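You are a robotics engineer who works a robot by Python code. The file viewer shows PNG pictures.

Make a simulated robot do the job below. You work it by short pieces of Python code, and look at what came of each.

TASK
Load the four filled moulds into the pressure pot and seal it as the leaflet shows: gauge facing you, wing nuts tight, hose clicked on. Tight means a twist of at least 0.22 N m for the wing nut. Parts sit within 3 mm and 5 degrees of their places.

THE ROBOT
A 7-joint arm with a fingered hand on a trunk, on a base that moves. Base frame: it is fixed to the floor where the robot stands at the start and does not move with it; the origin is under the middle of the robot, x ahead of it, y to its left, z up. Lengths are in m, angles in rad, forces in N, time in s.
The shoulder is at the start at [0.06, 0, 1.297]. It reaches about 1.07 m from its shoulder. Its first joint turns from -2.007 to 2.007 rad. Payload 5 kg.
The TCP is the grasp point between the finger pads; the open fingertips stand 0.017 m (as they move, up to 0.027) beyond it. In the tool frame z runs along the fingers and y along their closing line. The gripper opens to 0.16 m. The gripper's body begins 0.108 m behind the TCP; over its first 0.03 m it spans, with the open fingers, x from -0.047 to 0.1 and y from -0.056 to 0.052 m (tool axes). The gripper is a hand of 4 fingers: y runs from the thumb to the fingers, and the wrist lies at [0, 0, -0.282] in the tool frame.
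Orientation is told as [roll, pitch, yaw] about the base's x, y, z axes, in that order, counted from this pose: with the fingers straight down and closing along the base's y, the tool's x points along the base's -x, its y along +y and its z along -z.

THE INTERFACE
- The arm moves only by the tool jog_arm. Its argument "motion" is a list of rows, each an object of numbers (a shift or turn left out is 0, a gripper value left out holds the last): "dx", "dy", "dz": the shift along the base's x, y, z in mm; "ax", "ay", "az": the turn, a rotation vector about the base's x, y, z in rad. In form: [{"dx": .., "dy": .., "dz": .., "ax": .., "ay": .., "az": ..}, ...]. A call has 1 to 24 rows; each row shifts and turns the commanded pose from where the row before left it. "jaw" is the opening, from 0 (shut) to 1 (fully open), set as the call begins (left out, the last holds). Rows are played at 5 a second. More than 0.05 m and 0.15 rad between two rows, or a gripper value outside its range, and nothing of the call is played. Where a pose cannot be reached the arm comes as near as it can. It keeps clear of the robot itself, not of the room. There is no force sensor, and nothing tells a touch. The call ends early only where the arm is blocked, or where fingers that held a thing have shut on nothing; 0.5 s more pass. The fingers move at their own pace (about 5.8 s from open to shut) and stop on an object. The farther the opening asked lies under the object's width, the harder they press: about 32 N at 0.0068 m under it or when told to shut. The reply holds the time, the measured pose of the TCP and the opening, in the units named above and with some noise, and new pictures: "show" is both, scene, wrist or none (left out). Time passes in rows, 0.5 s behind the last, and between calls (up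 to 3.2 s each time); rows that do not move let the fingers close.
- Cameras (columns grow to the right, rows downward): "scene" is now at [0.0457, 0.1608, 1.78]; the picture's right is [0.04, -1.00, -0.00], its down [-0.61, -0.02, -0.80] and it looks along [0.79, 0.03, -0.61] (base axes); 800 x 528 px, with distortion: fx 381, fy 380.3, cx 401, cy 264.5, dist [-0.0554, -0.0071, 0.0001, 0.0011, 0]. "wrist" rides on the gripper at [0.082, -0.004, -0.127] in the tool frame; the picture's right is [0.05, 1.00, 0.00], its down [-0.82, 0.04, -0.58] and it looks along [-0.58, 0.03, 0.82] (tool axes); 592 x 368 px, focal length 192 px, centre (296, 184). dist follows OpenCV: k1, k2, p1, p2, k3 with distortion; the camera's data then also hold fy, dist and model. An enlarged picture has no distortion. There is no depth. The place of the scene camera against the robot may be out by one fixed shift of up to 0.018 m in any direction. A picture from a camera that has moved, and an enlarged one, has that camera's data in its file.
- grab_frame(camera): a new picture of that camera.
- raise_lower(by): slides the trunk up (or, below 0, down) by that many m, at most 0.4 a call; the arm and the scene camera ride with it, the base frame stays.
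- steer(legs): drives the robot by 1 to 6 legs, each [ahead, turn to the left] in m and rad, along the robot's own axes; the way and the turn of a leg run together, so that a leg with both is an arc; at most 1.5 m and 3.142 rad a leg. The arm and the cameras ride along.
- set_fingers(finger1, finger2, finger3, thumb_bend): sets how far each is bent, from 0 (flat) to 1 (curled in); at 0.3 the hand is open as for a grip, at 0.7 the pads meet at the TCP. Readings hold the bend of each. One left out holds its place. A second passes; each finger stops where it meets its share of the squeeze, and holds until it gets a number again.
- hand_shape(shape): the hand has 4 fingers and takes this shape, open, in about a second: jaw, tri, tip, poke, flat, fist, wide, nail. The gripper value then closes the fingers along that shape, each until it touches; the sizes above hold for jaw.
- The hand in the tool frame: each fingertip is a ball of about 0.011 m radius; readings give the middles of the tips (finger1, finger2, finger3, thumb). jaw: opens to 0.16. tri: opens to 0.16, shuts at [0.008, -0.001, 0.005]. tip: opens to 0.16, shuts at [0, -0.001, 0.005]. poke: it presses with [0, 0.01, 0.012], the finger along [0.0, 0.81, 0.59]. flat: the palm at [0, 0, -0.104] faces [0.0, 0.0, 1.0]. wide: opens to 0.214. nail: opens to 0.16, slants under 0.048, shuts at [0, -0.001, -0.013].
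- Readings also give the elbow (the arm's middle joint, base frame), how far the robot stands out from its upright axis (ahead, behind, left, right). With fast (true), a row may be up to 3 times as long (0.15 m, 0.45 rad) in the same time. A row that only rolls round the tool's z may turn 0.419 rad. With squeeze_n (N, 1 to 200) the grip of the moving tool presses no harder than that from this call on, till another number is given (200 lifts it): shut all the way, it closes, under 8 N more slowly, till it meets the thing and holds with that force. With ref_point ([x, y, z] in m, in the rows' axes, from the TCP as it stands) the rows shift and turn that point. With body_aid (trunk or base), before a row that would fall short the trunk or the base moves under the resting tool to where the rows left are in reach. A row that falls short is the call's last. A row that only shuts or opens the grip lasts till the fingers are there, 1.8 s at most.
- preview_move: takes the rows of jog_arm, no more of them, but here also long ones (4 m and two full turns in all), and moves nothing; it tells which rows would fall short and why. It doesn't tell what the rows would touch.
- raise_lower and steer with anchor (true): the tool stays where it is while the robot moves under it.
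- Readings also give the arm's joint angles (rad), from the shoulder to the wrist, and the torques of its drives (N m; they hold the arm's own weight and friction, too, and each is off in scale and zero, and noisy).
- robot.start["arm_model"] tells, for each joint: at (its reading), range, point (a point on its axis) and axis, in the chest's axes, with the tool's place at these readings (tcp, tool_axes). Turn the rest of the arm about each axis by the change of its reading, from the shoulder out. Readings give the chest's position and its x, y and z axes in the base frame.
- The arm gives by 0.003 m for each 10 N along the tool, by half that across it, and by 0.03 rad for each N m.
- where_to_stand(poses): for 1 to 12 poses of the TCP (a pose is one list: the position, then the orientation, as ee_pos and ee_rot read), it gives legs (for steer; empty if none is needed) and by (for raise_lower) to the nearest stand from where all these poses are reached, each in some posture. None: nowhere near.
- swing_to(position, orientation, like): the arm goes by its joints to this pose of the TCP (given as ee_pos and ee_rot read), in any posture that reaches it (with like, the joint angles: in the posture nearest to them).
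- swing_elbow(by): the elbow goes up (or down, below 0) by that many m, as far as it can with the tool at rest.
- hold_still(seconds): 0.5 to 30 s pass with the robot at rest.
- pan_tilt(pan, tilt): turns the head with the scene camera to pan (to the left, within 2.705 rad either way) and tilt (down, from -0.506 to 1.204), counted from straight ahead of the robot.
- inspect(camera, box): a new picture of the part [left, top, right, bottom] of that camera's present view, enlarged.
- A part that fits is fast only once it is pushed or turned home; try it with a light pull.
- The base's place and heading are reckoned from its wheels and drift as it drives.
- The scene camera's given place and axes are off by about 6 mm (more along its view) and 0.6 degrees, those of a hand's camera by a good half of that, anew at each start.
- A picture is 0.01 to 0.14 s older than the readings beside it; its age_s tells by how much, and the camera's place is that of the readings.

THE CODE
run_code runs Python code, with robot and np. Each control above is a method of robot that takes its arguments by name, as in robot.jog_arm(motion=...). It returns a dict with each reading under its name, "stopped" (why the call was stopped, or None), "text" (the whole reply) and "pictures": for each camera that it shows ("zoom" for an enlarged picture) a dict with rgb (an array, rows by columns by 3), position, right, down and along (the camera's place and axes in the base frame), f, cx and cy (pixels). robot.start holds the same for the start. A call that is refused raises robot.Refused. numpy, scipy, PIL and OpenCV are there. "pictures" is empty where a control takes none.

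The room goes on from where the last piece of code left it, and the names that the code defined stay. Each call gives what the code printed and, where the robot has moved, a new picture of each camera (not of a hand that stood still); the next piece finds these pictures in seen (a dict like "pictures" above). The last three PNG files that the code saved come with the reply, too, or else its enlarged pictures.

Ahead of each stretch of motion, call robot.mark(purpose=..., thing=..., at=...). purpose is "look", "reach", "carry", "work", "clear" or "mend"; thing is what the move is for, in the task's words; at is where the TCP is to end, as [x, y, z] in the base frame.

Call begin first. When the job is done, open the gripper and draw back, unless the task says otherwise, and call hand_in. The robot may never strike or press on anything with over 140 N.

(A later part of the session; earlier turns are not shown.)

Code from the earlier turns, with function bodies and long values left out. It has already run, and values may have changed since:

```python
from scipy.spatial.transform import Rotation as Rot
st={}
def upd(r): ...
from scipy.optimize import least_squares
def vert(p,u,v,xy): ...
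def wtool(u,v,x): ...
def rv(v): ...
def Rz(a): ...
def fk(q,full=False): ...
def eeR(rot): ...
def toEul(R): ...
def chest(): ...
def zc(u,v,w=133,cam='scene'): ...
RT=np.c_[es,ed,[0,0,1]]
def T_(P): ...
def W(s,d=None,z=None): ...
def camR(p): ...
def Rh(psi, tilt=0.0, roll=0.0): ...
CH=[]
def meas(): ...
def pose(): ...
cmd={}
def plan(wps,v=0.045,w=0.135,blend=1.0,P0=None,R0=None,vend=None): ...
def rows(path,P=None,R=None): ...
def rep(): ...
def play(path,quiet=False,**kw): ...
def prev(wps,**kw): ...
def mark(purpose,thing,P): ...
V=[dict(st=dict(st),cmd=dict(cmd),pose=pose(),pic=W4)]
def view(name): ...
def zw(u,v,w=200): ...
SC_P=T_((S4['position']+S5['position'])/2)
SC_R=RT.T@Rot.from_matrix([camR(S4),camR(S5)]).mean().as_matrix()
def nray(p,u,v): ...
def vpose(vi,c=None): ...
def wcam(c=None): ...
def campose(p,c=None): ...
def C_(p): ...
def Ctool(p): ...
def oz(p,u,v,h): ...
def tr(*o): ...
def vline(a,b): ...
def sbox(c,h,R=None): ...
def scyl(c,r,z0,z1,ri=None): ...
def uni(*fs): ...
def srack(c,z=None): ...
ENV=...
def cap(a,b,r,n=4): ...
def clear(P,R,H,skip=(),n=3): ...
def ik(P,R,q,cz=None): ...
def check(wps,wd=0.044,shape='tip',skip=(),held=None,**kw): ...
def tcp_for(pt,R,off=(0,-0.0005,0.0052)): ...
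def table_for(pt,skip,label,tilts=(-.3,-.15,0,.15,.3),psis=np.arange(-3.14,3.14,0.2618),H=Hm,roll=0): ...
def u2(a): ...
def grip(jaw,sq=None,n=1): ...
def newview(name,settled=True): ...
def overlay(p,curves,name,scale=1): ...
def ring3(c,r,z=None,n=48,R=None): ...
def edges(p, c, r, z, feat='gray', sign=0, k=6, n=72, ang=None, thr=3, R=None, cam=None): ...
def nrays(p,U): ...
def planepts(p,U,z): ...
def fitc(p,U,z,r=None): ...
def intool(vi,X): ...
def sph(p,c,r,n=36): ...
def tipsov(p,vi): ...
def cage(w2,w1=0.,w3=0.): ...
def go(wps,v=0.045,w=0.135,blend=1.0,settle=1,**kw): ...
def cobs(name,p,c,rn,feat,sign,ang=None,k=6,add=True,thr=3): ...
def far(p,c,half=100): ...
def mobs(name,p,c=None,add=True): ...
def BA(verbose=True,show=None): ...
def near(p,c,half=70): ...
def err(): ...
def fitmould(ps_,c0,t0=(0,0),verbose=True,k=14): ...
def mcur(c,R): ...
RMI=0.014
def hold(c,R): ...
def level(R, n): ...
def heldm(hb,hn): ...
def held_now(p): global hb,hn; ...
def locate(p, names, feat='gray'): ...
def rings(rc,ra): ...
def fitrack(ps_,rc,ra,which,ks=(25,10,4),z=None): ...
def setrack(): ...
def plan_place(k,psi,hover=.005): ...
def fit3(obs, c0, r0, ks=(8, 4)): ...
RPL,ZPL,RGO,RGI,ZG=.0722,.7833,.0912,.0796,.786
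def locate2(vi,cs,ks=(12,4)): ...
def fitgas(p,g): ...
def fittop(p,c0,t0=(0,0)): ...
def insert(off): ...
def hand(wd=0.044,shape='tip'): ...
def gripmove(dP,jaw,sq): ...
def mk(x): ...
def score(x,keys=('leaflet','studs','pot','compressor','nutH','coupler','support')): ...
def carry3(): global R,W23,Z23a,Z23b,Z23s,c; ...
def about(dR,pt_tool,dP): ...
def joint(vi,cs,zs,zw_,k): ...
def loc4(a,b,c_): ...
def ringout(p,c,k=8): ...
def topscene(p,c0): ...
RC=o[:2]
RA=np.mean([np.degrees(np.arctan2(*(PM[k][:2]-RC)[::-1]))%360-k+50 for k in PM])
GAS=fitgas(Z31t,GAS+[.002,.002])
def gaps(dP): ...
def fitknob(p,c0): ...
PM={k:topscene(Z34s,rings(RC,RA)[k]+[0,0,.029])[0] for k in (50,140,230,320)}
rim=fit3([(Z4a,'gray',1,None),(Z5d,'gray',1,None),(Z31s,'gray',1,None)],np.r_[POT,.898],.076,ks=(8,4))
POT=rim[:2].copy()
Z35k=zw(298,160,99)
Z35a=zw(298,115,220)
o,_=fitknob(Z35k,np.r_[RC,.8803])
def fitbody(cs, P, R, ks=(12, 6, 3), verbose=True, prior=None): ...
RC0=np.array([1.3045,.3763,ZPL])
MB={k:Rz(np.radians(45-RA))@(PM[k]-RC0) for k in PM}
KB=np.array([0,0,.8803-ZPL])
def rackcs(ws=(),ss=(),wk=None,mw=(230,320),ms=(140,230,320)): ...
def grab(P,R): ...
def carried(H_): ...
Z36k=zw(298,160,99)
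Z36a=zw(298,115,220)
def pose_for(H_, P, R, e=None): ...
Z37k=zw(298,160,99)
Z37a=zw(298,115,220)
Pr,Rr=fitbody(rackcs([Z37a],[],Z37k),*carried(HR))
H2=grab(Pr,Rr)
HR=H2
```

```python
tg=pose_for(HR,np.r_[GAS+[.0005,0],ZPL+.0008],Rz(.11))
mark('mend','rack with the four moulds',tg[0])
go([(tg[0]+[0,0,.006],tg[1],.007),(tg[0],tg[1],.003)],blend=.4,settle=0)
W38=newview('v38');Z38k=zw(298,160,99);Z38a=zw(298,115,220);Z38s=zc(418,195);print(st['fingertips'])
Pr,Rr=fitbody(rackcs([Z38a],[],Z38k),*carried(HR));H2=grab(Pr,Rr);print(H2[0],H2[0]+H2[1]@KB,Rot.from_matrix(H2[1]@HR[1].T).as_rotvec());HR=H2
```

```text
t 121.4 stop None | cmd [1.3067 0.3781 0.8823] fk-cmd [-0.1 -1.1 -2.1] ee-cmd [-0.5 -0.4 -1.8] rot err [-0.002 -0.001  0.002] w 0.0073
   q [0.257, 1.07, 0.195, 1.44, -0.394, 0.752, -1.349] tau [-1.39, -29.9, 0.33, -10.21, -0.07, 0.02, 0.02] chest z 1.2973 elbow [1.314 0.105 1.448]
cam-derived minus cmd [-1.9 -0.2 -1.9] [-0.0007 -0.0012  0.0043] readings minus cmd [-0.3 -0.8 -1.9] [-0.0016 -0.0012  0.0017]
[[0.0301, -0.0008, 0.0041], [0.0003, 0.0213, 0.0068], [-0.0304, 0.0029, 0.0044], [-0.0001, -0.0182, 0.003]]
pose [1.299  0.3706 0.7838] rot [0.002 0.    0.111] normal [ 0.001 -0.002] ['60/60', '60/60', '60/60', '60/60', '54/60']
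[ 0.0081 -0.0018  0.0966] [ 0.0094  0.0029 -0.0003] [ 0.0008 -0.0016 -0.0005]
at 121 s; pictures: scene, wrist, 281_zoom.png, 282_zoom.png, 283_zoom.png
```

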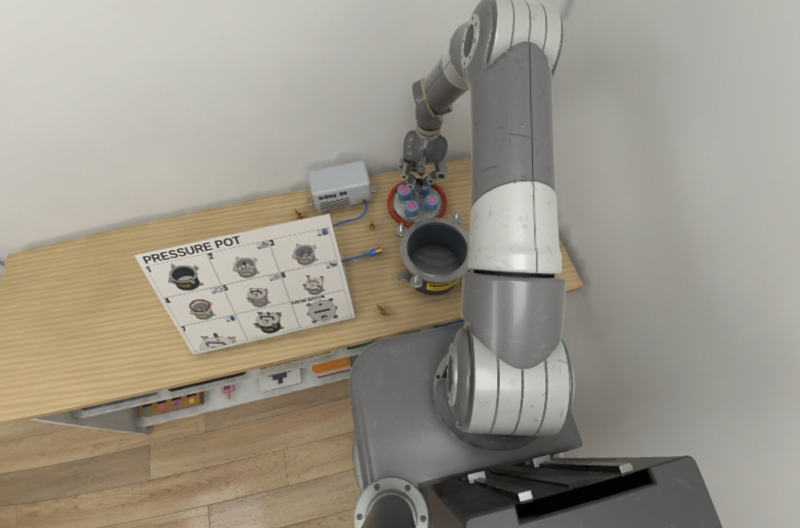

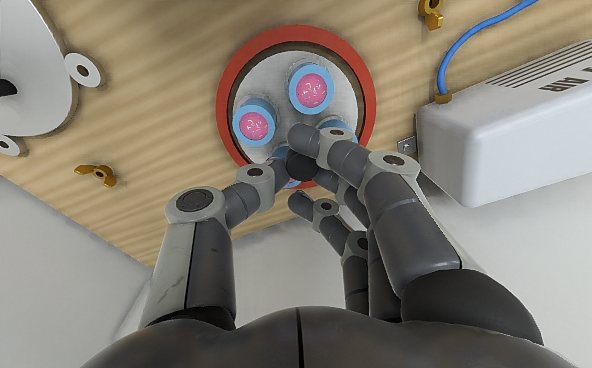

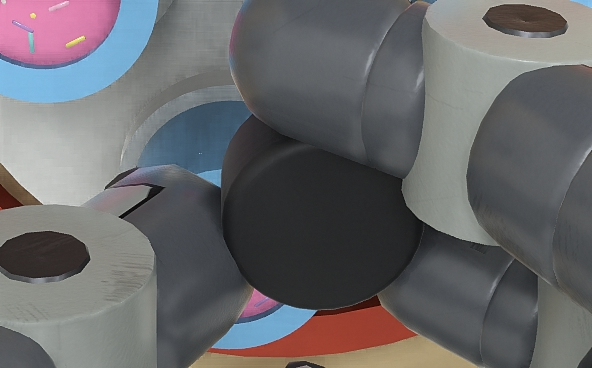

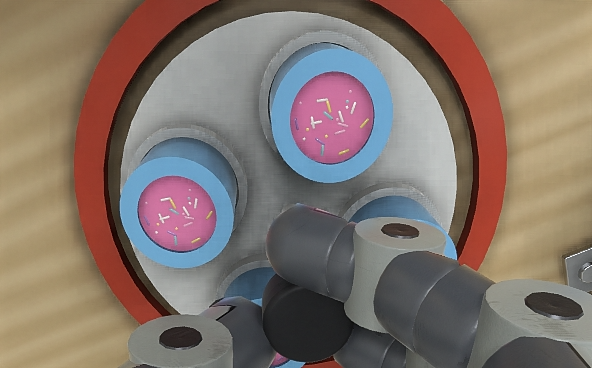

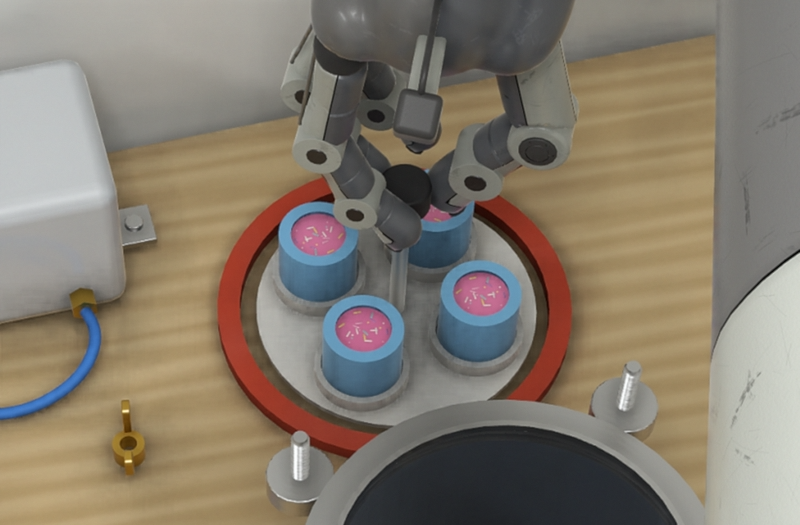

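```python
kt=Pr+Rr@KB
r=grip(0.22)
W39=newview('v39');Z39k=zw(298,160,99);Z39a=zw(298,115,220)
Pr,Rr=fitbody(rackcs([Z39a],[],Z39k),Pr,Rr);kt=Pr+Rr@KB;print(kt)
RK=Rh(np.radians(66),.22,-.07);GK=tcp_for(kt-[0,0,.0082],RK,(0,0.0005,.005))-.0085*np.r_[-u2(66),0]-err()
go([(GK,RK)],w=.07,blend=.5,settle=1)
W40=newview('v40');Z40k=zw(298,160,99);Z40a=zw(298,115,220)
Pr,Rr=fitbody(rackcs([Z40a],[],Z40k),Pr,Rr);kt=Pr+Rr@KB;P,Rt=vpose(len(V)-1)
print([Rz(-np.radians(66+180))@(P+Rt@np.array(t)-kt) for t in st['fingertips']])
```

```text
t 122.9 w 0.035 None tips [[0.0302, 0.029, 0.0054], [0.0002, 0.0288, 0.0057], [-0.0298, 0.0272, 0.0064], [0.0001, -0.0299, 0.0045]] [0.61, 0.61, 0.62, 0.62]
cam-derived minus cmd [-1.8 -0.1 -1.9] [-0.0008 -0.0005  0.0045] readings minus cmd [-0.1 -0.2 -1.7] [-0.0006 -0.0015  0.0025]
pose [1.2992 0.3725 0.7841] rot [0.001 0.    0.108] normal [ 0.    -0.001] ['60/60', '60/60', '60/60', '60/60', '60/60']
[1.2992 0.3724 0.8811]
t 124.3 stop None | cmd [1.3037 0.379  0.8795] fk-cmd [-0.2  0.2 -1.6] ee-cmd [-1.4  1.4 -1.1] rot err [-0.001  0.004  0.001] w 0.0357
   q [0.19, 0.983, 0.115, 1.672, -0.368, 0.314, -1.148] tau [-2.01, -26.83, -1.14, -8.51, -0.2, -0.27, 0.13] chest z 1.2973 elbow [1.29  0.094 1.48 ]
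cam-derived minus cmd [-1.4  0.9 -1.2] [-0.0015  0.0023  0.0043] readings minus cmd [-0.8  0.8 -1.4] [-0.0012  0.0044  0.0011]
pose [1.2996 0.3731 0.7841] rot [-0.004  0.002  0.108] normal [0.002 0.004] ['60/60', '60/60', '60/60', '60/60', '60/60']
[array([ 0.0217, -0.0284, -0.0132]), array([-0.0078, -0.0277, -0.0058]), array([-0.037 , -0.0275, -0.0007]), array([-0.0081,  0.0306, -0.0091])]
at 124 s; pictures: scene, wrist, 288_zoom.png, 291_zoom.png, 292_zoom.png
```

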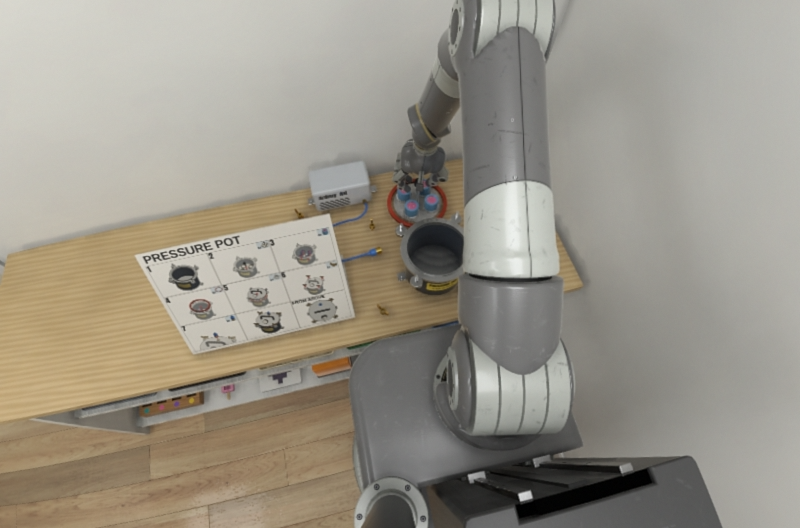

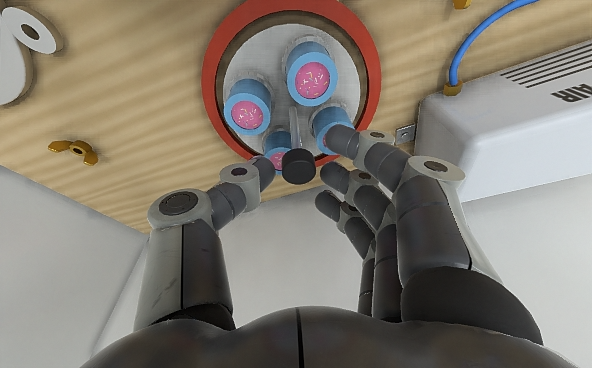

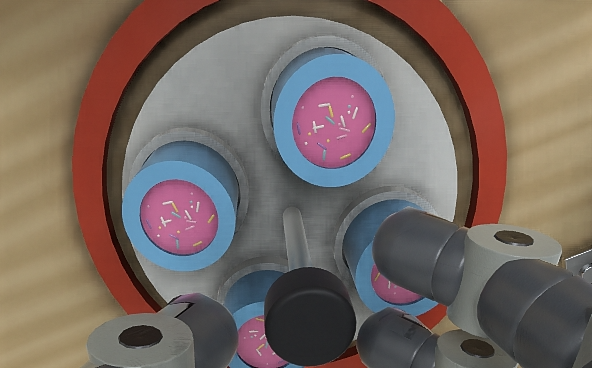

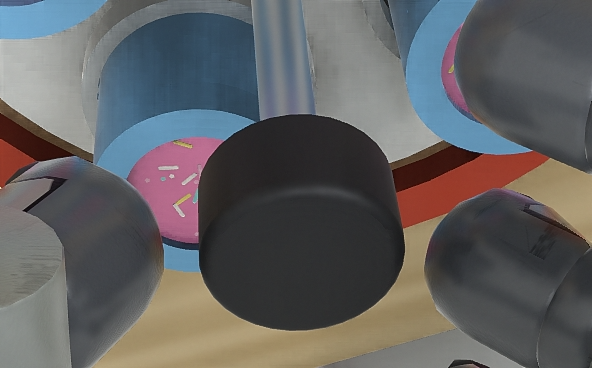

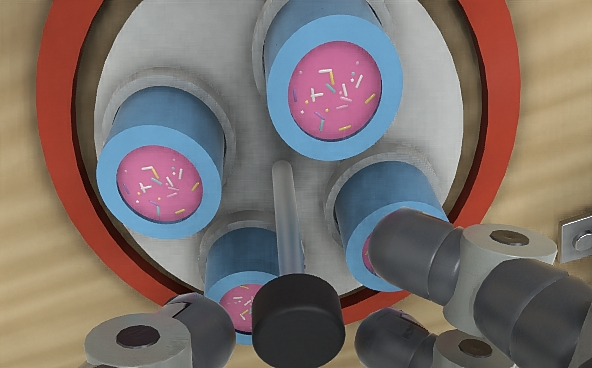

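```python
r=grip(0,16)
r=upd(robot.hold_still(seconds=1.5));print(st['fingertips'])
W41=newview('v41');Z41k=zw(298,160,99);Z41a=zw(298,105,220)
Pr,Rr=fitbody(rackcs([Z41a],[],Z41k),Pr,Rr);HR=grab(Pr,Rr);print(HR[0],HR[0]+HR[1]@KB)
mark('carry','rack with the four moulds',np.r_[POT+[.003,.007],.883])
go([(cmd['P']+[0,0,.003],None,.003),(cmd['P']+[0,0,.015],None,.005)],blend=.5,settle=1)
W42=newview('v42');Z42k=zw(298,160,99);Z42a=zw(298,105,220);Z42s=zc(418,195);print(st['fingertips'])
def rack_now(a,k,ss=()):
    global Pr,Rr,HR
    Pr,Rr=fitbody(rackcs([a],ss,k),*carried(HR));H2=grab(Pr,Rr);print('in hand',H2[0],H2[0]+H2[1]@KB,'turned',Rot.from_matrix(H2[1]@HR[1].T).as_rotvec());HR=H2
    P,Rt=vpose(len(V)-1);print('tips from knob top',[(Rz(-np.radians(66+180))@Rr.T@(P+Rt@np.array(t)-Pr-Rr@KB)*1000).round(1) for t in st['fingertips']])
rack_now(Z42a,Z42k)
```

```text
t 126.8 w 0.0117 None tips [[0.0305, 0.0082, 0.0053], [0.0001, 0.0211, 0.0056], [-0.0299, 0.0067, 0.0044], [0.0003, -0.0203, 0.0028]] [0.71, 0.65, 0.72, 0.66]
[[0.0298, 0.0058, 0.005], [-0.0002, 0.0203, 0.0069], [-0.0302, 0.0007, 0.003], [0.0004, -0.0187, 0.0037]]
cam-derived minus cmd [-1.4  0.8 -1.6] [-0.0019  0.0028  0.0036] readings minus cmd [-1.5  0.9 -1.5] [-0.0016  0.0049  0.0011]
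pose [1.2969 0.3739 0.7843] rot [-0.005  0.001  0.126] normal [0.001 0.005] ['60/60', '60/60', '60/60', '60/60', '50/60']
[ 0.0276 -0.0041  0.0898] [ 0.0062  0.0029 -0.0045]
t 129.5 stop None | cmd [1.3037 0.379  0.8945] fk-cmd [-0.4 -1.  -2.2] ee-cmd [-2.3 -1.  -1.5] rot err [-0.002  0.002  0.002] w 0.0084
   q [0.195, 0.951, 0.122, 1.689, -0.374, 0.333, -1.155] tau [-2.09, -28.54, -0.7, -10.2, -0.13, -0.53, 0.12] chest z 1.2973 elbow [1.29  0.089 1.489]
cam-derived minus cmd [-0.3 -1.1 -1.8] [-0.001   0.0013  0.0034] readings minus cmd [-1.4 -1.  -1.9] [-0.002   0.0023  0.0018]
[[0.0298, 0.0058, 0.005], [0.0001, 0.0201, 0.0076], [-0.0302, 0.0007, 0.003], [0.0, -0.0182, 0.0024]]
pose [1.299  0.3711 0.7988] rot [-0.019 -0.022  0.147] normal [-0.024  0.017] ['60/60', '58/60', '60/60', '60/60', '49/60']
in hand [ 0.0279 -0.0058  0.0898] [ 0.0063  0.0037 -0.0043] turned [ 0.0202  0.0045 -0.0248]
tips from knob top [array([ 20.2,  -6.2, -14. ]), array([-10.9, -16.1,  -8.5]), array([-36.6,   7.8,   0.8]), array([-4.9, 22.1, -7.2])]
at 130 s; pictures: scene, wrist, 301_zoom.png, 302_zoom.png, 303_zoom.png
```

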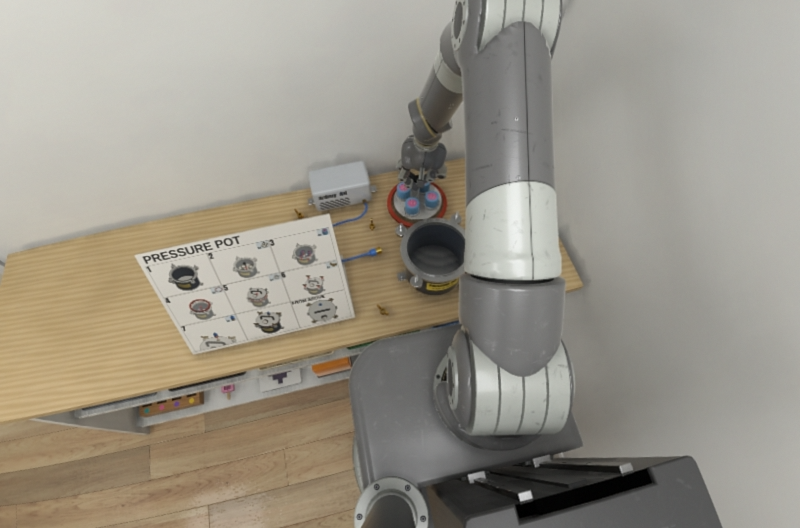

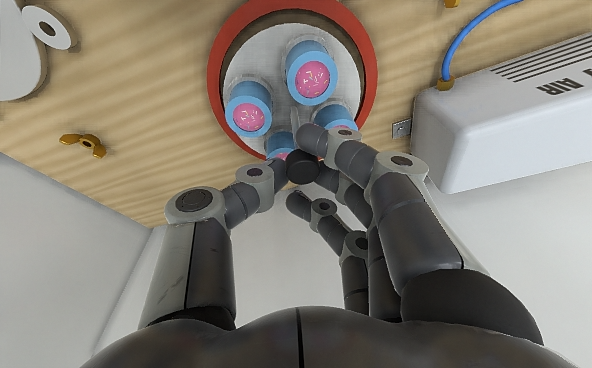

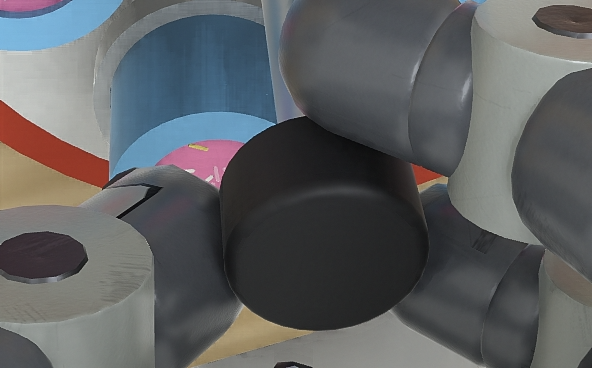

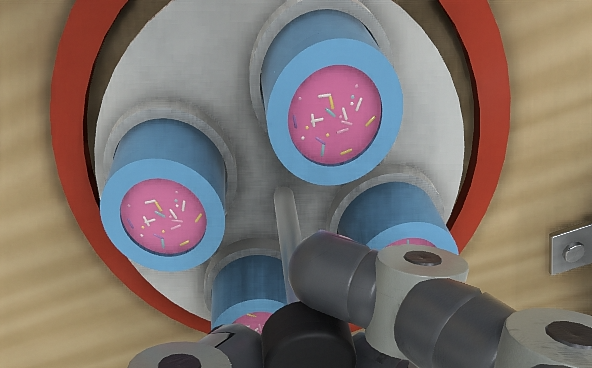

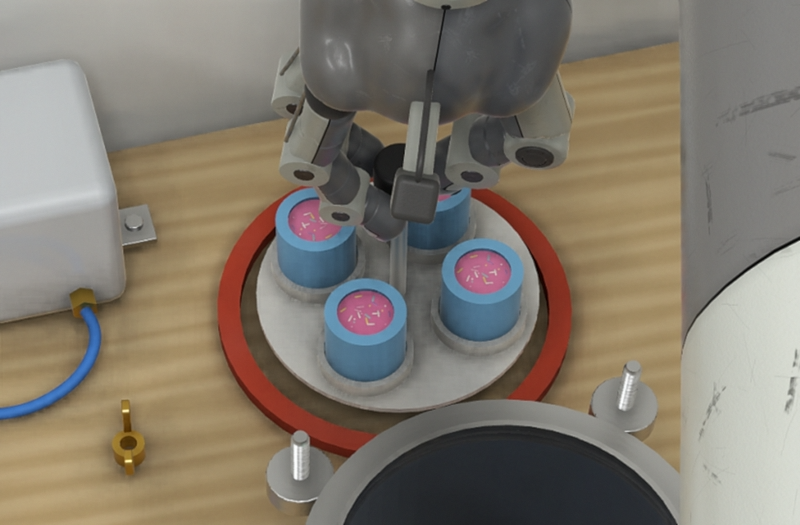

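```python
for k in ('rack','p50','p140','p230','p320'): ENV.pop(k,None)
def rk(x,y,z,a): return pose_for(HR,[x,y,z],Rz(a))
wp=[rk(1.298,.37,.83,.13)+(.015,),rk(1.295,.345,.945,.1)+(.028,),rk(POT[0],POT[1]+.012,.945,.0)+(.03,),rk(*POT,.917,0)+(.012,)]
held=[np.r_[HR[0]+HR[1]@np.r_[.070*u2(a),-.002],.0025] for a in range(0,360,10)]
check(wp,.02,'jaw',held=held);check(wp+[rk(*POT,.7875,0)],.02,'jaw',held=held)
```

```text
18 rows; clearance [(15, 'gasket', 'held', 0), (16, 'pot', 'held', 17), (16, 'studs', 'held', 10), (19, 'table', 'held', 0), (64, 'nutH', 'held', 0), (67, 'compressor', 'held', 1)]
   q end [ 0.25  0.35  0.1   2.48 -0.32  0.08 -0.94  0.  ] min [ 0.2   0.3   0.1   1.7  -0.37  0.08 -1.26  0.  ] max [ 0.28  0.94  0.16  2.48 -0.23  0.48 -0.94  0.  ]
18 rows: every row is in reach
21 rows; clearance [(2, 'pot', 'held', 17), (6, 'table', 'held', 20), (15, 'gasket', 'held', 0), (16, 'studs', 'held', 10), (64, 'nutH', 'held', 0), (67, 'compressor', 'held', 1)]
   q end [ 0.03  0.77 -0.12  2.4  -0.23 -0.32 -0.77  0.  ] min [ 0.03  0.3  -0.12  1.7  -0.4  -0.32 -1.26  0.  ] max [ 0.28  0.94  0.16  2.47 -0.23  0.48 -0.76  0.  ]
21 rows: every row is in reach
at 130 s; pictures: scene, wrist
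```

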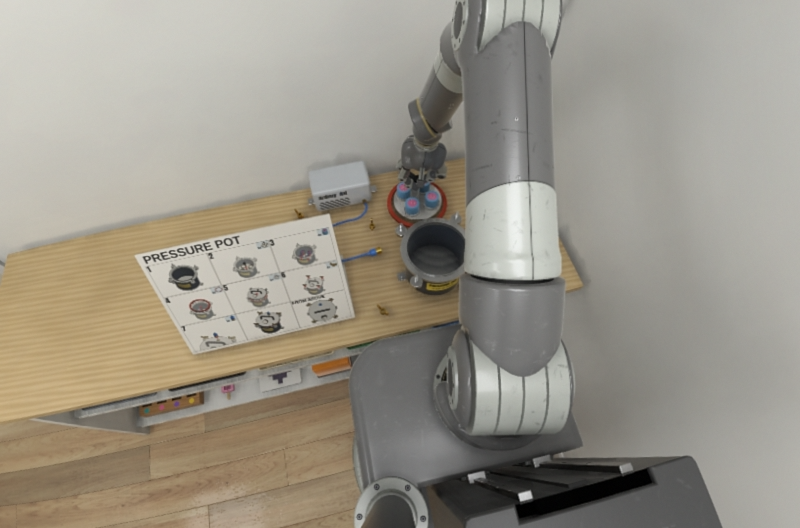

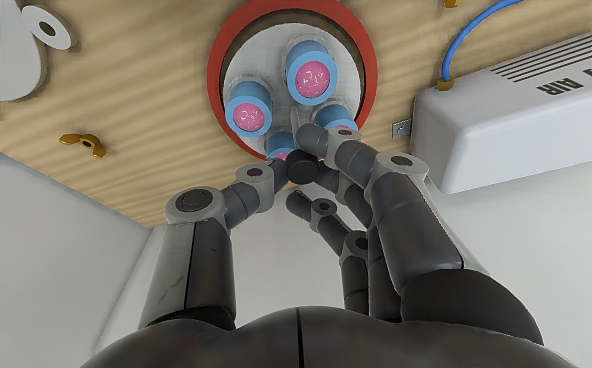

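```python
cz0=st['chest position'][2]
r=upd(robot.raise_lower(by=-0.21,anchor=True));rep();print(r['text'][-300:])
```

```text
t 133.2 stop None | cmd [1.3037 0.379  0.8945] fk-cmd [-0.6 -1.2 -1.7] ee-cmd [-1.2  0.  -1.7] rot err [-0.003  0.003  0.001] w 0.0074
   q [0.262, 0.569, 0.209, 1.723, -0.363, 0.742, -1.368] tau [-1.24, -23.89, -0.24, -13.24, -0.23, -0.62, 0.19] chest z 1.0874 elbow [ 1.28  -0.009  1.395]
, 1.3948]
trunk travel left (down, up): [-0.696, 0.294]
robot x, y, heading: [1.1778, -0.7621, 0.908]
stands out: [0.735, 0.302, 0.345, 0.345]
chest position: [1.179, -0.7607, 1.0874]
chest axes: [[0.6175, 0.7866, -0.0003], [-0.7866, 0.6175, 0.0], [0.0002, 0.0002, 1.0]]
head pan, tilt: [-0.201, 1.1]
at 133 s; pictures: scene, wrist
```

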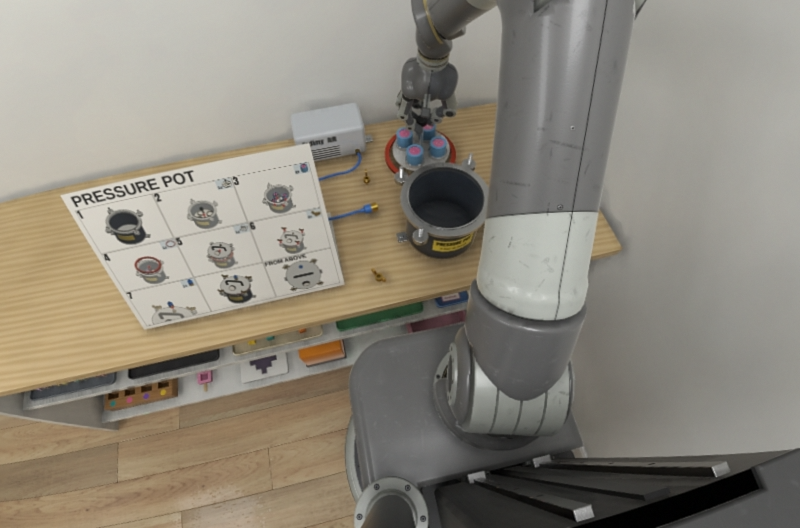

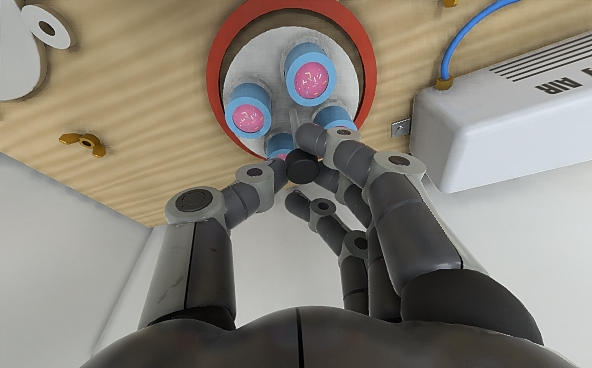

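```python
_zc=zc
def zc(u,v,w=133,cam='scene'):
    p=_zc(u,v,w,cam)
    if cam=='scene':
        z=st['chest position'][2];p['dz']=round(float(np.mean([x[2] for x in CH if abs(x[2]-z)<0.002]))-1.2971,4)
    return p
W43=newview('v43');Z43k=zw(298,160,99);Z43a=zw(298,105,220);Z43p=zc(443,205,140);print(st['fingertips'],Z43p['dz'],T_(Z43p['position'])-SC_P,Rot.from_matrix(RT.T@camR(Z43p)@SC_R.T).as_rotvec())
rack_now(Z43a,Z43k)
print(fitc(Z43p,edges(Z43p,POT,.0759,.9011,'gray',1,k=8),.9011),POT)
wp=[rk(1.298,.37,.83,.13)+(.015,),rk(1.295,.345,.945,.1)+(.028,),rk(POT[0],POT[1]+.012,.945,.0)+(.03,),rk(*POT,.917,0)+(.012,)]
held=[np.r_[HR[0]+HR[1]@np.r_[.070*u2(a),-.002],.0025] for a in range(0,360,10)]
check(wp,.02,'jaw',held=held);check(wp+[rk(*POT,.7875,0)],.02,'jaw',held=held)
```

```text
cam-derived minus cmd [-0.9 -0.  -1.2] [-0.0007  0.002   0.0023] readings minus cmd [-0.9 -0.6 -1.7] [-0.0027  0.0031  0.0012]
[[0.0301, 0.0064, 0.0059], [-0.0004, 0.0207, 0.0073], [-0.0297, 0.0004, 0.0024], [0.0, -0.0182, 0.0024]] -0.2097 [-0.0001  0.0003 -0.2097] [-0.0002 -0.     -0.    ]
pose [1.3004 0.3735 0.7988] rot [ 0.001 -0.037  0.15 ] normal [-0.037 -0.004] ['60/60', '58/60', '60/60', '60/60', '49/60']
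in hand [ 0.0258 -0.0064  0.0905] [ 0.0067  0.0035 -0.004 ] turned [ 0.0033 -0.0246 -0.0069]
tips from knob top [array([ 20.2,  -7.1, -14. ]), array([-11.5, -16.7,  -7.9]), array([-36.2,   8.1,   0.6]), array([-4.9, 22. , -7.2])]
(array([1.2841, 0.1428, 0.076 ]), '69/72') [1.2834 0.1428]
18 rows; clearance [(15, 'gasket', 'held', 0), (16, 'pot', 'held', 17), (16, 'studs', 'held', 10), (18, 'table', 'held', 0), (66, 'nutH', 'held', 0), (68, 'compressor', 'held', 0)]
   q end [ 0.39 -0.14  0.21  2.31 -0.15  0.87 -1.51  0.  ] min [ 0.26 -0.14  0.21  1.69 -0.36  0.75 -1.52  0.  ] max [ 0.39  0.56  0.22  2.31 -0.15  1.05 -1.37  0.  ]
18 rows: every row is in reach
21 rows; clearance [(2, 'pot', 'held', 17), (5, 'table', 'held', 20), (15, 'gasket', 'held', 0), (16, 'studs', 'held', 10), (66, 'nutH', 'held', 0), (68, 'compressor', 'held', 0)]
   q end [ 0.37  0.13  0.21  2.44 -0.11  0.4  -1.31  0.  ] min [ 0.26 -0.14  0.21  1.69 -0.36  0.4  -1.52  0.  ] max [ 0.39  0.56  0.22  2.44 -0.1   1.05 -1.31  0.  ]
21 rows: every row is in reach
at 133 s; pictures: scene, wrist, 311_zoom.png, 312_zoom.png, 313_zoom.png
```

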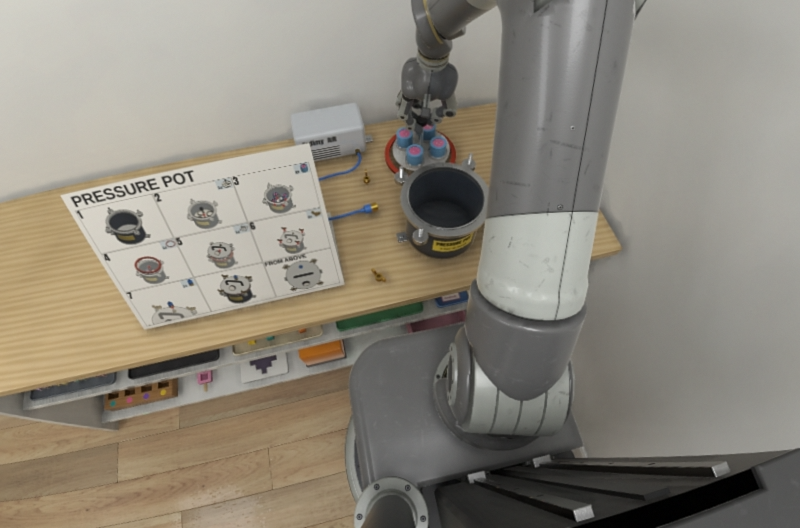

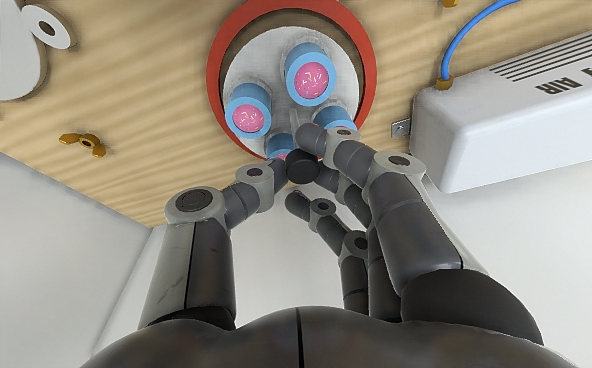

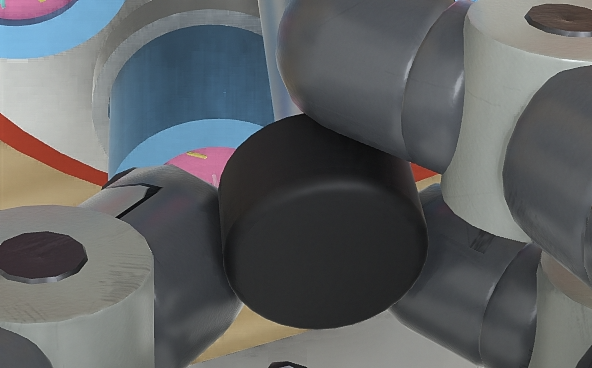

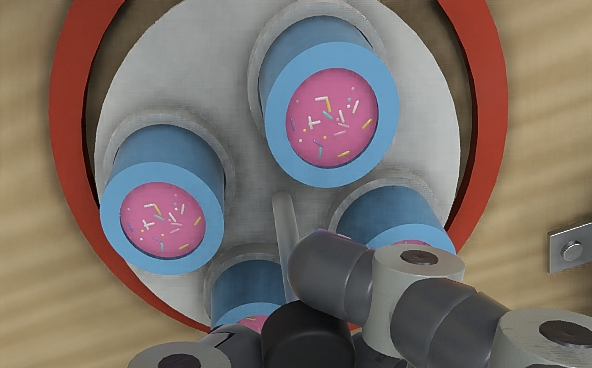

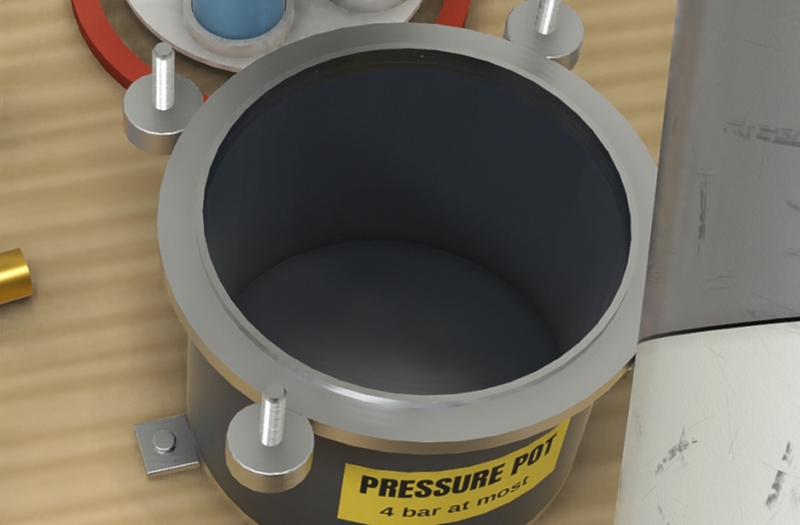

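```python
wp=[rk(1.298,.37,.83,.13)+(.015,),rk(1.295,.35,.948,.1)+(.028,),rk(POT[0],POT[1]+.008,.948,.0)+(.03,),rk(*POT,.917,0)+(.012,)]
go(wp,blend=1.4,settle=1)
W44=newview('v44');Z44k=zw(298,160,99);Z44a=zw(298,105,220);Z44b=zw(298,100,320);Z44s=zc(445,190,150);print(st['fingertips'])
rack_now(Z44a,Z44k)
```

```text
t 137.4 stop None | cmd [1.291  0.1477 1.0126] fk-cmd [-1.6  0.2 -1.1] ee-cmd [-3.1 -0.7 -1.4] rot err [-0.002  0.001  0.006] w 0.0075
   q [0.379, -0.136, 0.204, 2.306, -0.147, 0.871, -1.511] tau [-1.31, -8.44, -2.57, -13.96, 0.02, -0.45, 0.15] chest z 1.0874 elbow [ 1.204 -0.249  1.476]
cam-derived minus cmd [-2.7  1.5 -0.9] [-0.0025  0.0009  0.0078] readings minus cmd [-2.3 -0.3 -1.3] [-0.0025  0.0009  0.0065]
[[0.0301, 0.0064, 0.0059], [-0.0002, 0.0202, 0.0064], [-0.0297, 0.0004, 0.0024], [0.0, -0.0185, 0.0037]]
pose [1.28   0.1443 0.9175] rot [0.015 0.026 0.009] normal [ 0.026 -0.015] ['60/60', '60/60', '60/60', '60/60', '53/60']
in hand [ 0.0261 -0.0042  0.0906] [ 0.0067  0.0027 -0.0042] turned [-0.032   0.0022  0.0033]
tips from knob top [array([ 20. ,  -7.6, -14.3]), array([-11.3, -16.7,  -7.8]), array([-36.4,   7.4,   0.6]), array([-5.3, 21.6, -7.9])]
at 137 s; pictures: scene, wrist, 320_zoom.png, 321_zoom.png, 322_zoom.png
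```

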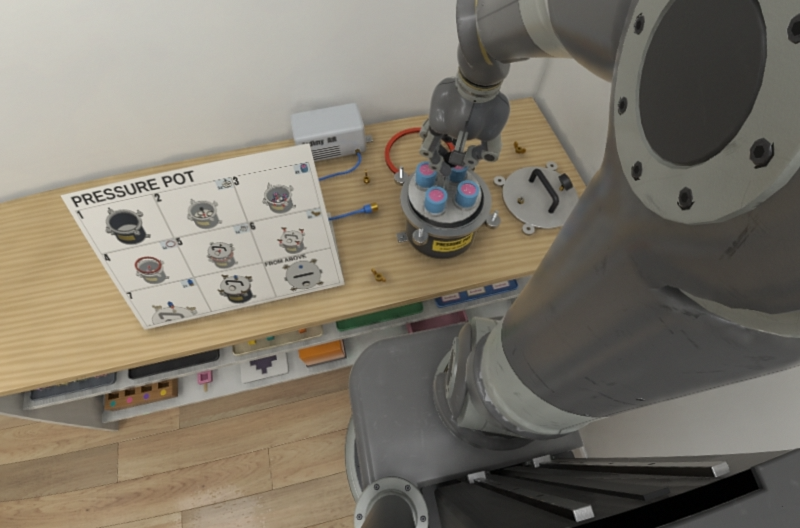

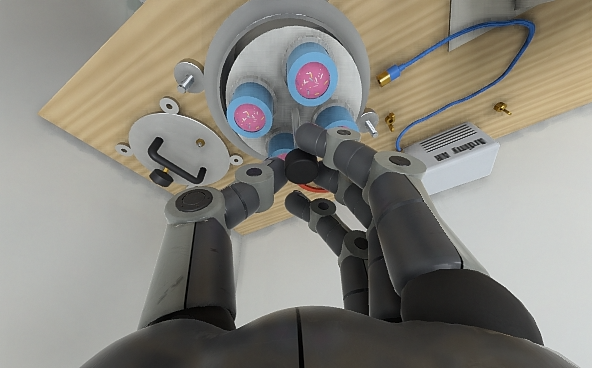

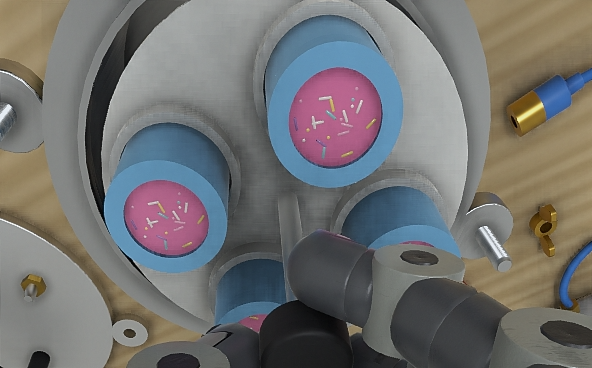

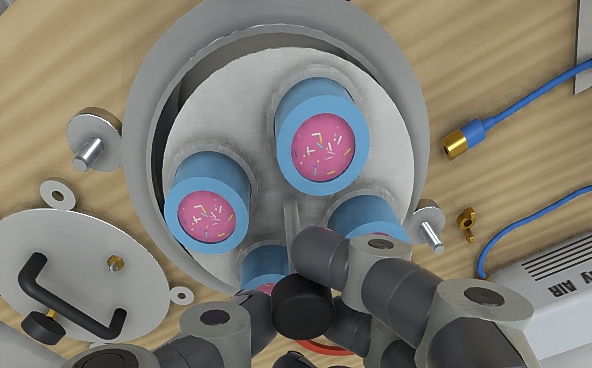

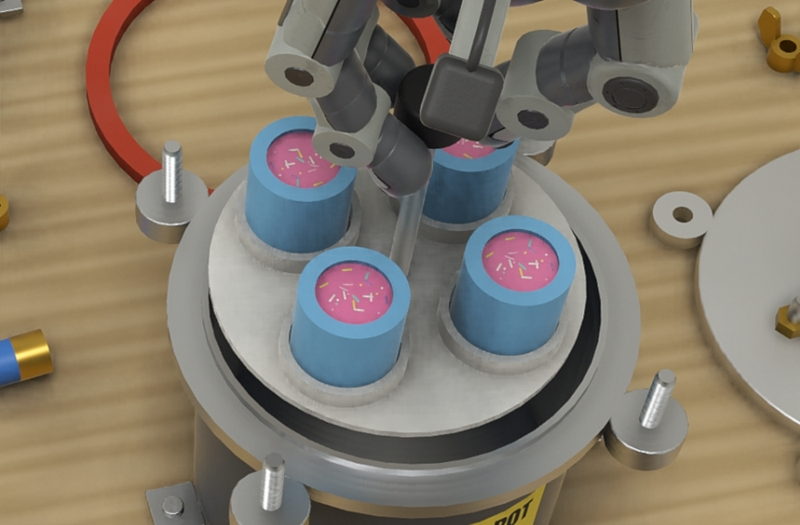

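```python
RIM=np.r_[POT,.9011];FL=np.r_[POT,.8975]
locate2(len(V)-1,[(Z44b,RIM,.0759,'gray',1,near(Z44b,POT,100),1),(Z44b,FL,.092,'blue',-1,None,1),(Z44a,RIM,.0759,'gray',1,None,1)],ks=(8,3))
rack_now(Z44a,Z44k);fitbody(rackcs([],[Z44s]),Pr,Rr,prior=np.array([.02,.02,3,.3,.3,.3]))
yb=np.r_[-u2(58+90)*.0007]
c0=POT-yb
wp=[rk(*c0,.911,0)+(.003,),rk(*c0,.893,0)+(.006,),rk(*c0,.81,0)+(.016,),rk(*c0,.797,0)+(.007,)]
go(wp,w=.02,blend=.8,settle=1)
W45=newview('v45');Z45k=zw(298,160,99);Z45a=zw(298,105,220);Z45b=zw(298,130,420);Z45s=zc(445,200,150);print(st['fingertips'])
```

```text
view corr [-0.6 -0.3 -0.4 -0.  -0.4  0. ] ['50/53', '38/42', '17/20']
pose [1.2796 0.1441 0.9172] rot [0.015 0.026 0.009] normal [ 0.026 -0.015] ['60/60', '60/60', '60/60', '60/60', '53/60']
in hand [ 0.0261 -0.0042  0.0906] [ 0.0067  0.0027 -0.0042] turned [ 0.  0. -0.]
tips from knob top [array([ 20. ,  -7.6, -14.3]), array([-11.3, -16.7,  -7.8]), array([-36.4,   7.4,   0.6]), array([-5.3, 21.6, -7.9])]
pose [1.2801 0.1438 0.9172] rot [0.022 0.024 0.009] normal [ 0.024 -0.022] ['33/34', '60/60', '60/60', '60/60', '60/60', '60/60']
t 140.5 stop None | cmd [1.2918 0.1482 0.8925] fk-cmd [ 0.3 -0.5 -1.6] ee-cmd [-0.1 -0.5 -1.9] rot err [-0.003  0.002  0.008] w 0.0075
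   q [0.356, 0.113, 0.218, 2.428, -0.197, 0.454, -1.236] tau [-1.77, -12.02, -1.95, -10.93, -0.33, -0.6, 0.21] chest z 1.0874 elbow [ 1.238 -0.165  1.466]
cam-derived minus cmd [-0.8  0.  -1.9] [-0.0034  0.0014  0.0103] readings minus cmd [ 0.1 -0.5 -1.8] [-0.0032  0.0019  0.0081]
[[0.0301, 0.0064, 0.0059], [-0.0002, 0.0202, 0.0064], [-0.0297, 0.0004, 0.0024], [0.0, -0.0185, 0.0037]]
at 141 s; pictures: scene, wrist, 327_zoom.png, 328_zoom.png, 329_zoom.png
```

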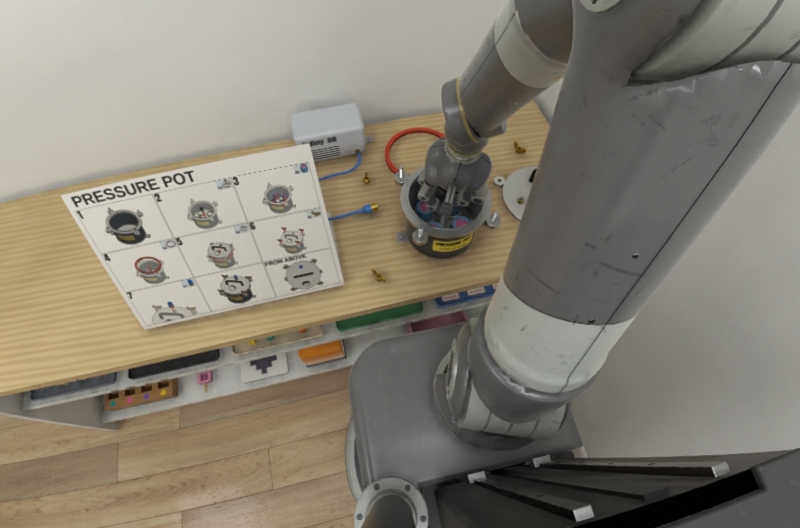

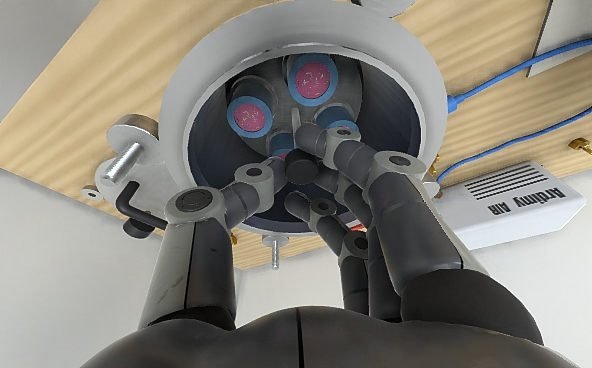

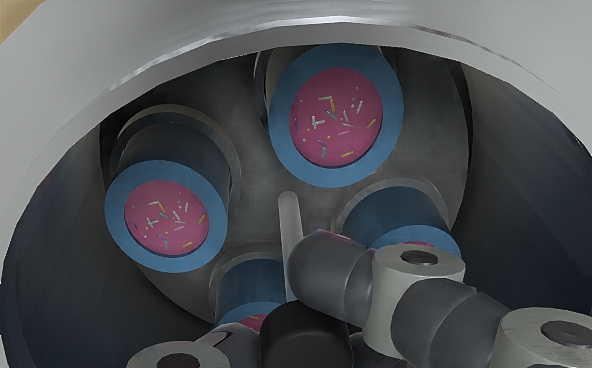

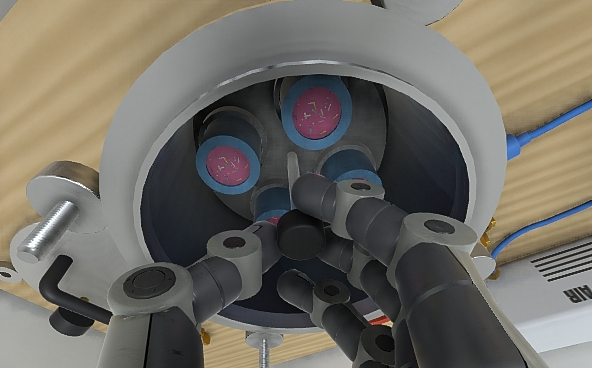

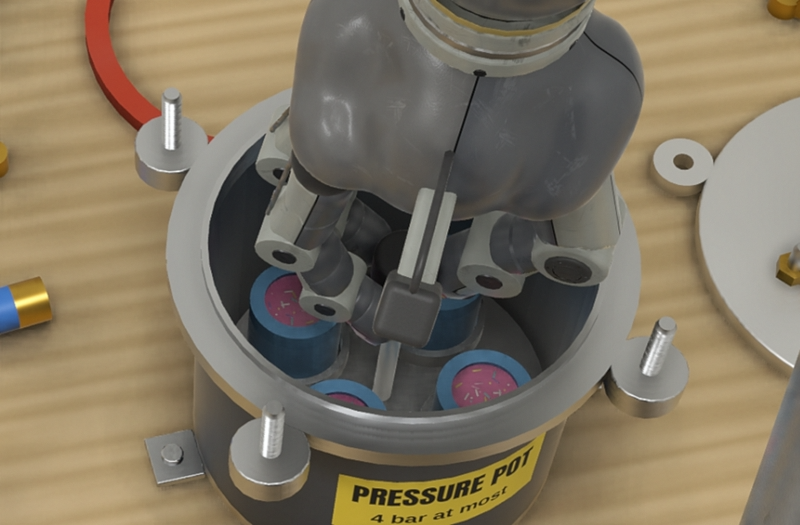

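```python
def locpot(b,a=None): locate2(len(V)-1,[(b,RIM,.0759,'gray',1,None,1),(b,FL,.092,'blue',-1,None,1)],ks=(8,3))
locpot(Z45b);rack_now(Z45a,Z45k)
c0=POT+[0,-.0006]
go([rk(*c0,.792,0)+(.003,),rk(*c0,.7868,0)+(.002,)],w=.02,blend=.4,settle=1)
W46=newview('v46');Z46k=zw(298,160,99);Z46a=zw(298,105,220);Z46b=zw(298,130,440);print(st['fingertips'])
locpot(Z46b);rack_now(Z46a,Z46k);print((Pr[:2]-POT)*1000)
print(clear(cmd['P'],cmd['R'],hand(.033,'jaw')))
```

```text
view corr [-0.2  0.1 -0.5 -0.2  0.3  0. ] ['45/51', '26/38']
pose [1.2851 0.1431 0.7963] rot [0.005 0.001 0.002] normal [ 0.001 -0.005] ['60/60', '60/60', '60/60', '60/60', '57/60']
in hand [ 0.0259 -0.0039  0.0906] [ 0.007   0.0026 -0.0043] turned [-0.0028 -0.0055  0.0004]
tips from knob top [array([ 19.8,  -7.5, -14.2]), array([-11.6, -16.7,  -7.9]), array([-36.7,   7.4,   0.4]), array([-5.5, 21.6, -7.9])]
t 141.8 stop None | cmd [1.2901 0.1477 0.883 ] fk-cmd [-0.3 -0.4  0.2] ee-cmd [-2.4 -0.2  0.3] rot err [0.002 0.003 0.   ] w 0.0078
   q [0.34, 0.131, 0.211, 2.435, -0.215, 0.426, -1.187] tau [-1.64, -9.53, -2.14, -9.04, -0.06, -0.34, 0.12] chest z 1.0876 elbow [ 1.242 -0.157  1.469]
cam-derived minus cmd [-0.2 -0.6  0.1] [0.0029 0.0005 0.0015] readings minus cmd [-1.4 -0.3  0.2] [0.002  0.0027 0.0003]
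[[0.0301, 0.0064, 0.0059], [-0.0002, 0.0202, 0.0064], [-0.0297, 0.0004, 0.0024], [0.0, -0.0185, 0.0037]]
view corr [-0.1 -0.2 -0.4  0.1  1.2  0. ] ['44/55', '29/39']
pose [1.2827 0.1419 0.789 ] rot [-0.001 -0.001 -0.009] normal [-0.001  0.001] ['60/60', '60/60', '42/51', '60/60', '54/60']
in hand [ 0.0262 -0.0044  0.0902] [ 0.0069  0.0027 -0.0046] turned [ 0.0056  0.0041 -0.0001]
tips from knob top [array([ 19.8,  -7.6, -14.6]), array([-11.5, -16.7,  -8. ]), array([-36.6,   7.4,   0.3]), array([-5.5, 21.6, -8.2])]
[-0.7374 -0.9056]
[(8, 'pot', 'th'), (21, 'studs', 'th'), (83, 'table', 'f1')]
at 142 s; pictures: scene, wrist, 333_zoom.png, 334_zoom.png, 335_zoom.png
```

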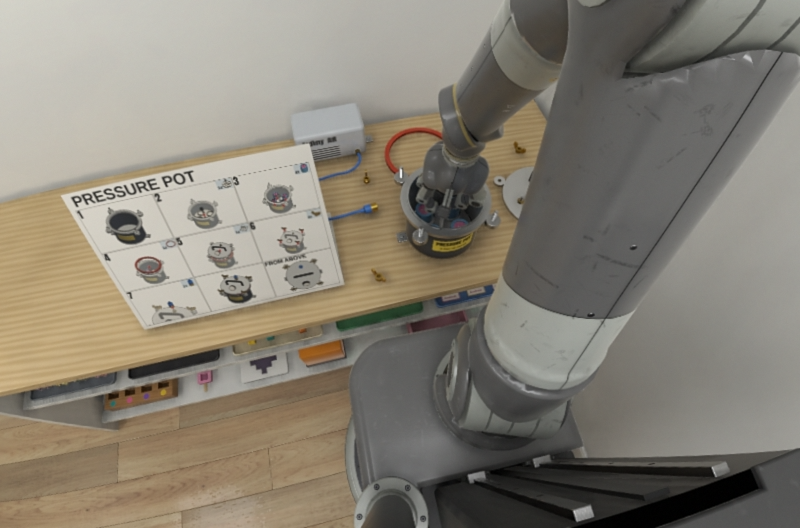

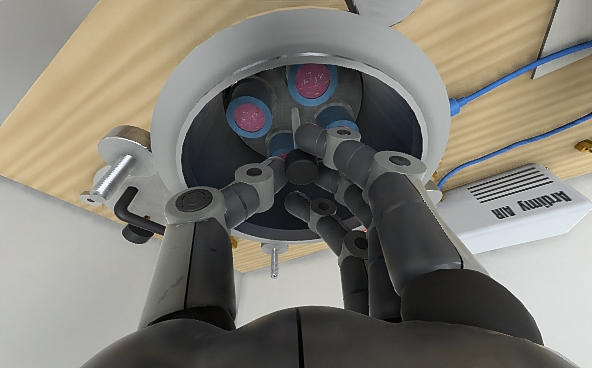

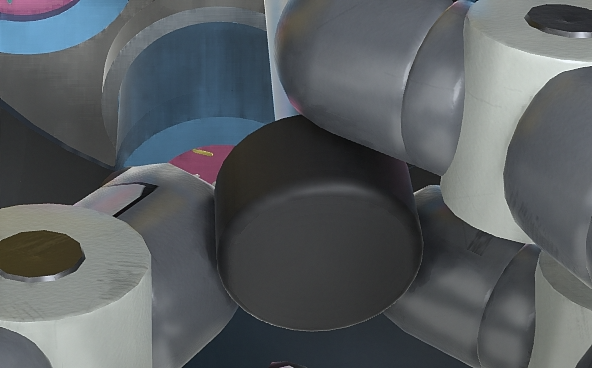

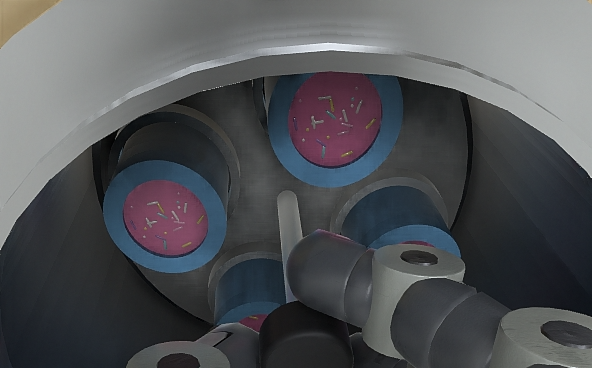

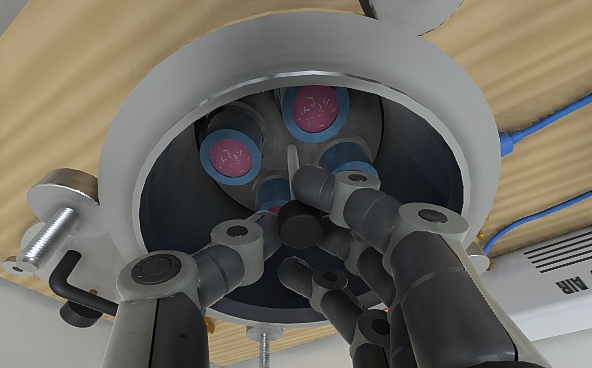

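```python
mark('clear','rack with the four moulds',cmd['P']+[0,0,.08])
r=grip(0.22)
W47=newview('v47');Z47k=zw(298,160,99);Z47a=zw(298,105,220);Z47b=zw(298,130,440)
locpot(Z47b);Pr,Rr=fitbody(rackcs([Z47a],[],Z47k),Pr,Rr,ks=(20,8,3));print((Pr[:2]-POT)*1000)
P,Rt=vpose(len(V)-1);print([(P+Rt@np.array(t)-Pr-Rr@KB) for t in st['fingertips']])
```

```text
t 143.2 w 0.0361 None tips [[0.0298, 0.0288, 0.0063], [-0.0004, 0.0282, 0.0059], [-0.0291, 0.0278, 0.0063], [0.0, -0.0317, 0.0047]] [0.61, 0.61, 0.62, 0.61]
cam-derived minus cmd [-1.5 -1.1 -1.2] [0.0017 0.0025 0.0025] readings minus cmd [-1.1 -0.7 -1.2] [0.0014 0.0034 0.0006]
view corr [-0.1  0.2 -1.3  0.2  0.1  0. ] ['46/52', '26/39']
pose [1.2828 0.1419 0.789 ] rot [-0.001 -0.002 -0.009] normal [-0.002  0.001] ['60/60', '60/60', '39/45', '60/60', '56/60']
[-0.6056 -0.9288]
[array([-0.0338, -0.0026, -0.0155]), array([-0.0171,  0.0217, -0.0092]), array([-0.0014,  0.0452, -0.0039]), array([ 0.0331, -0.0108, -0.0124])]
at 143 s; pictures: scene, wrist, 339_zoom.png, 340_zoom.png, 341_zoom.png
```

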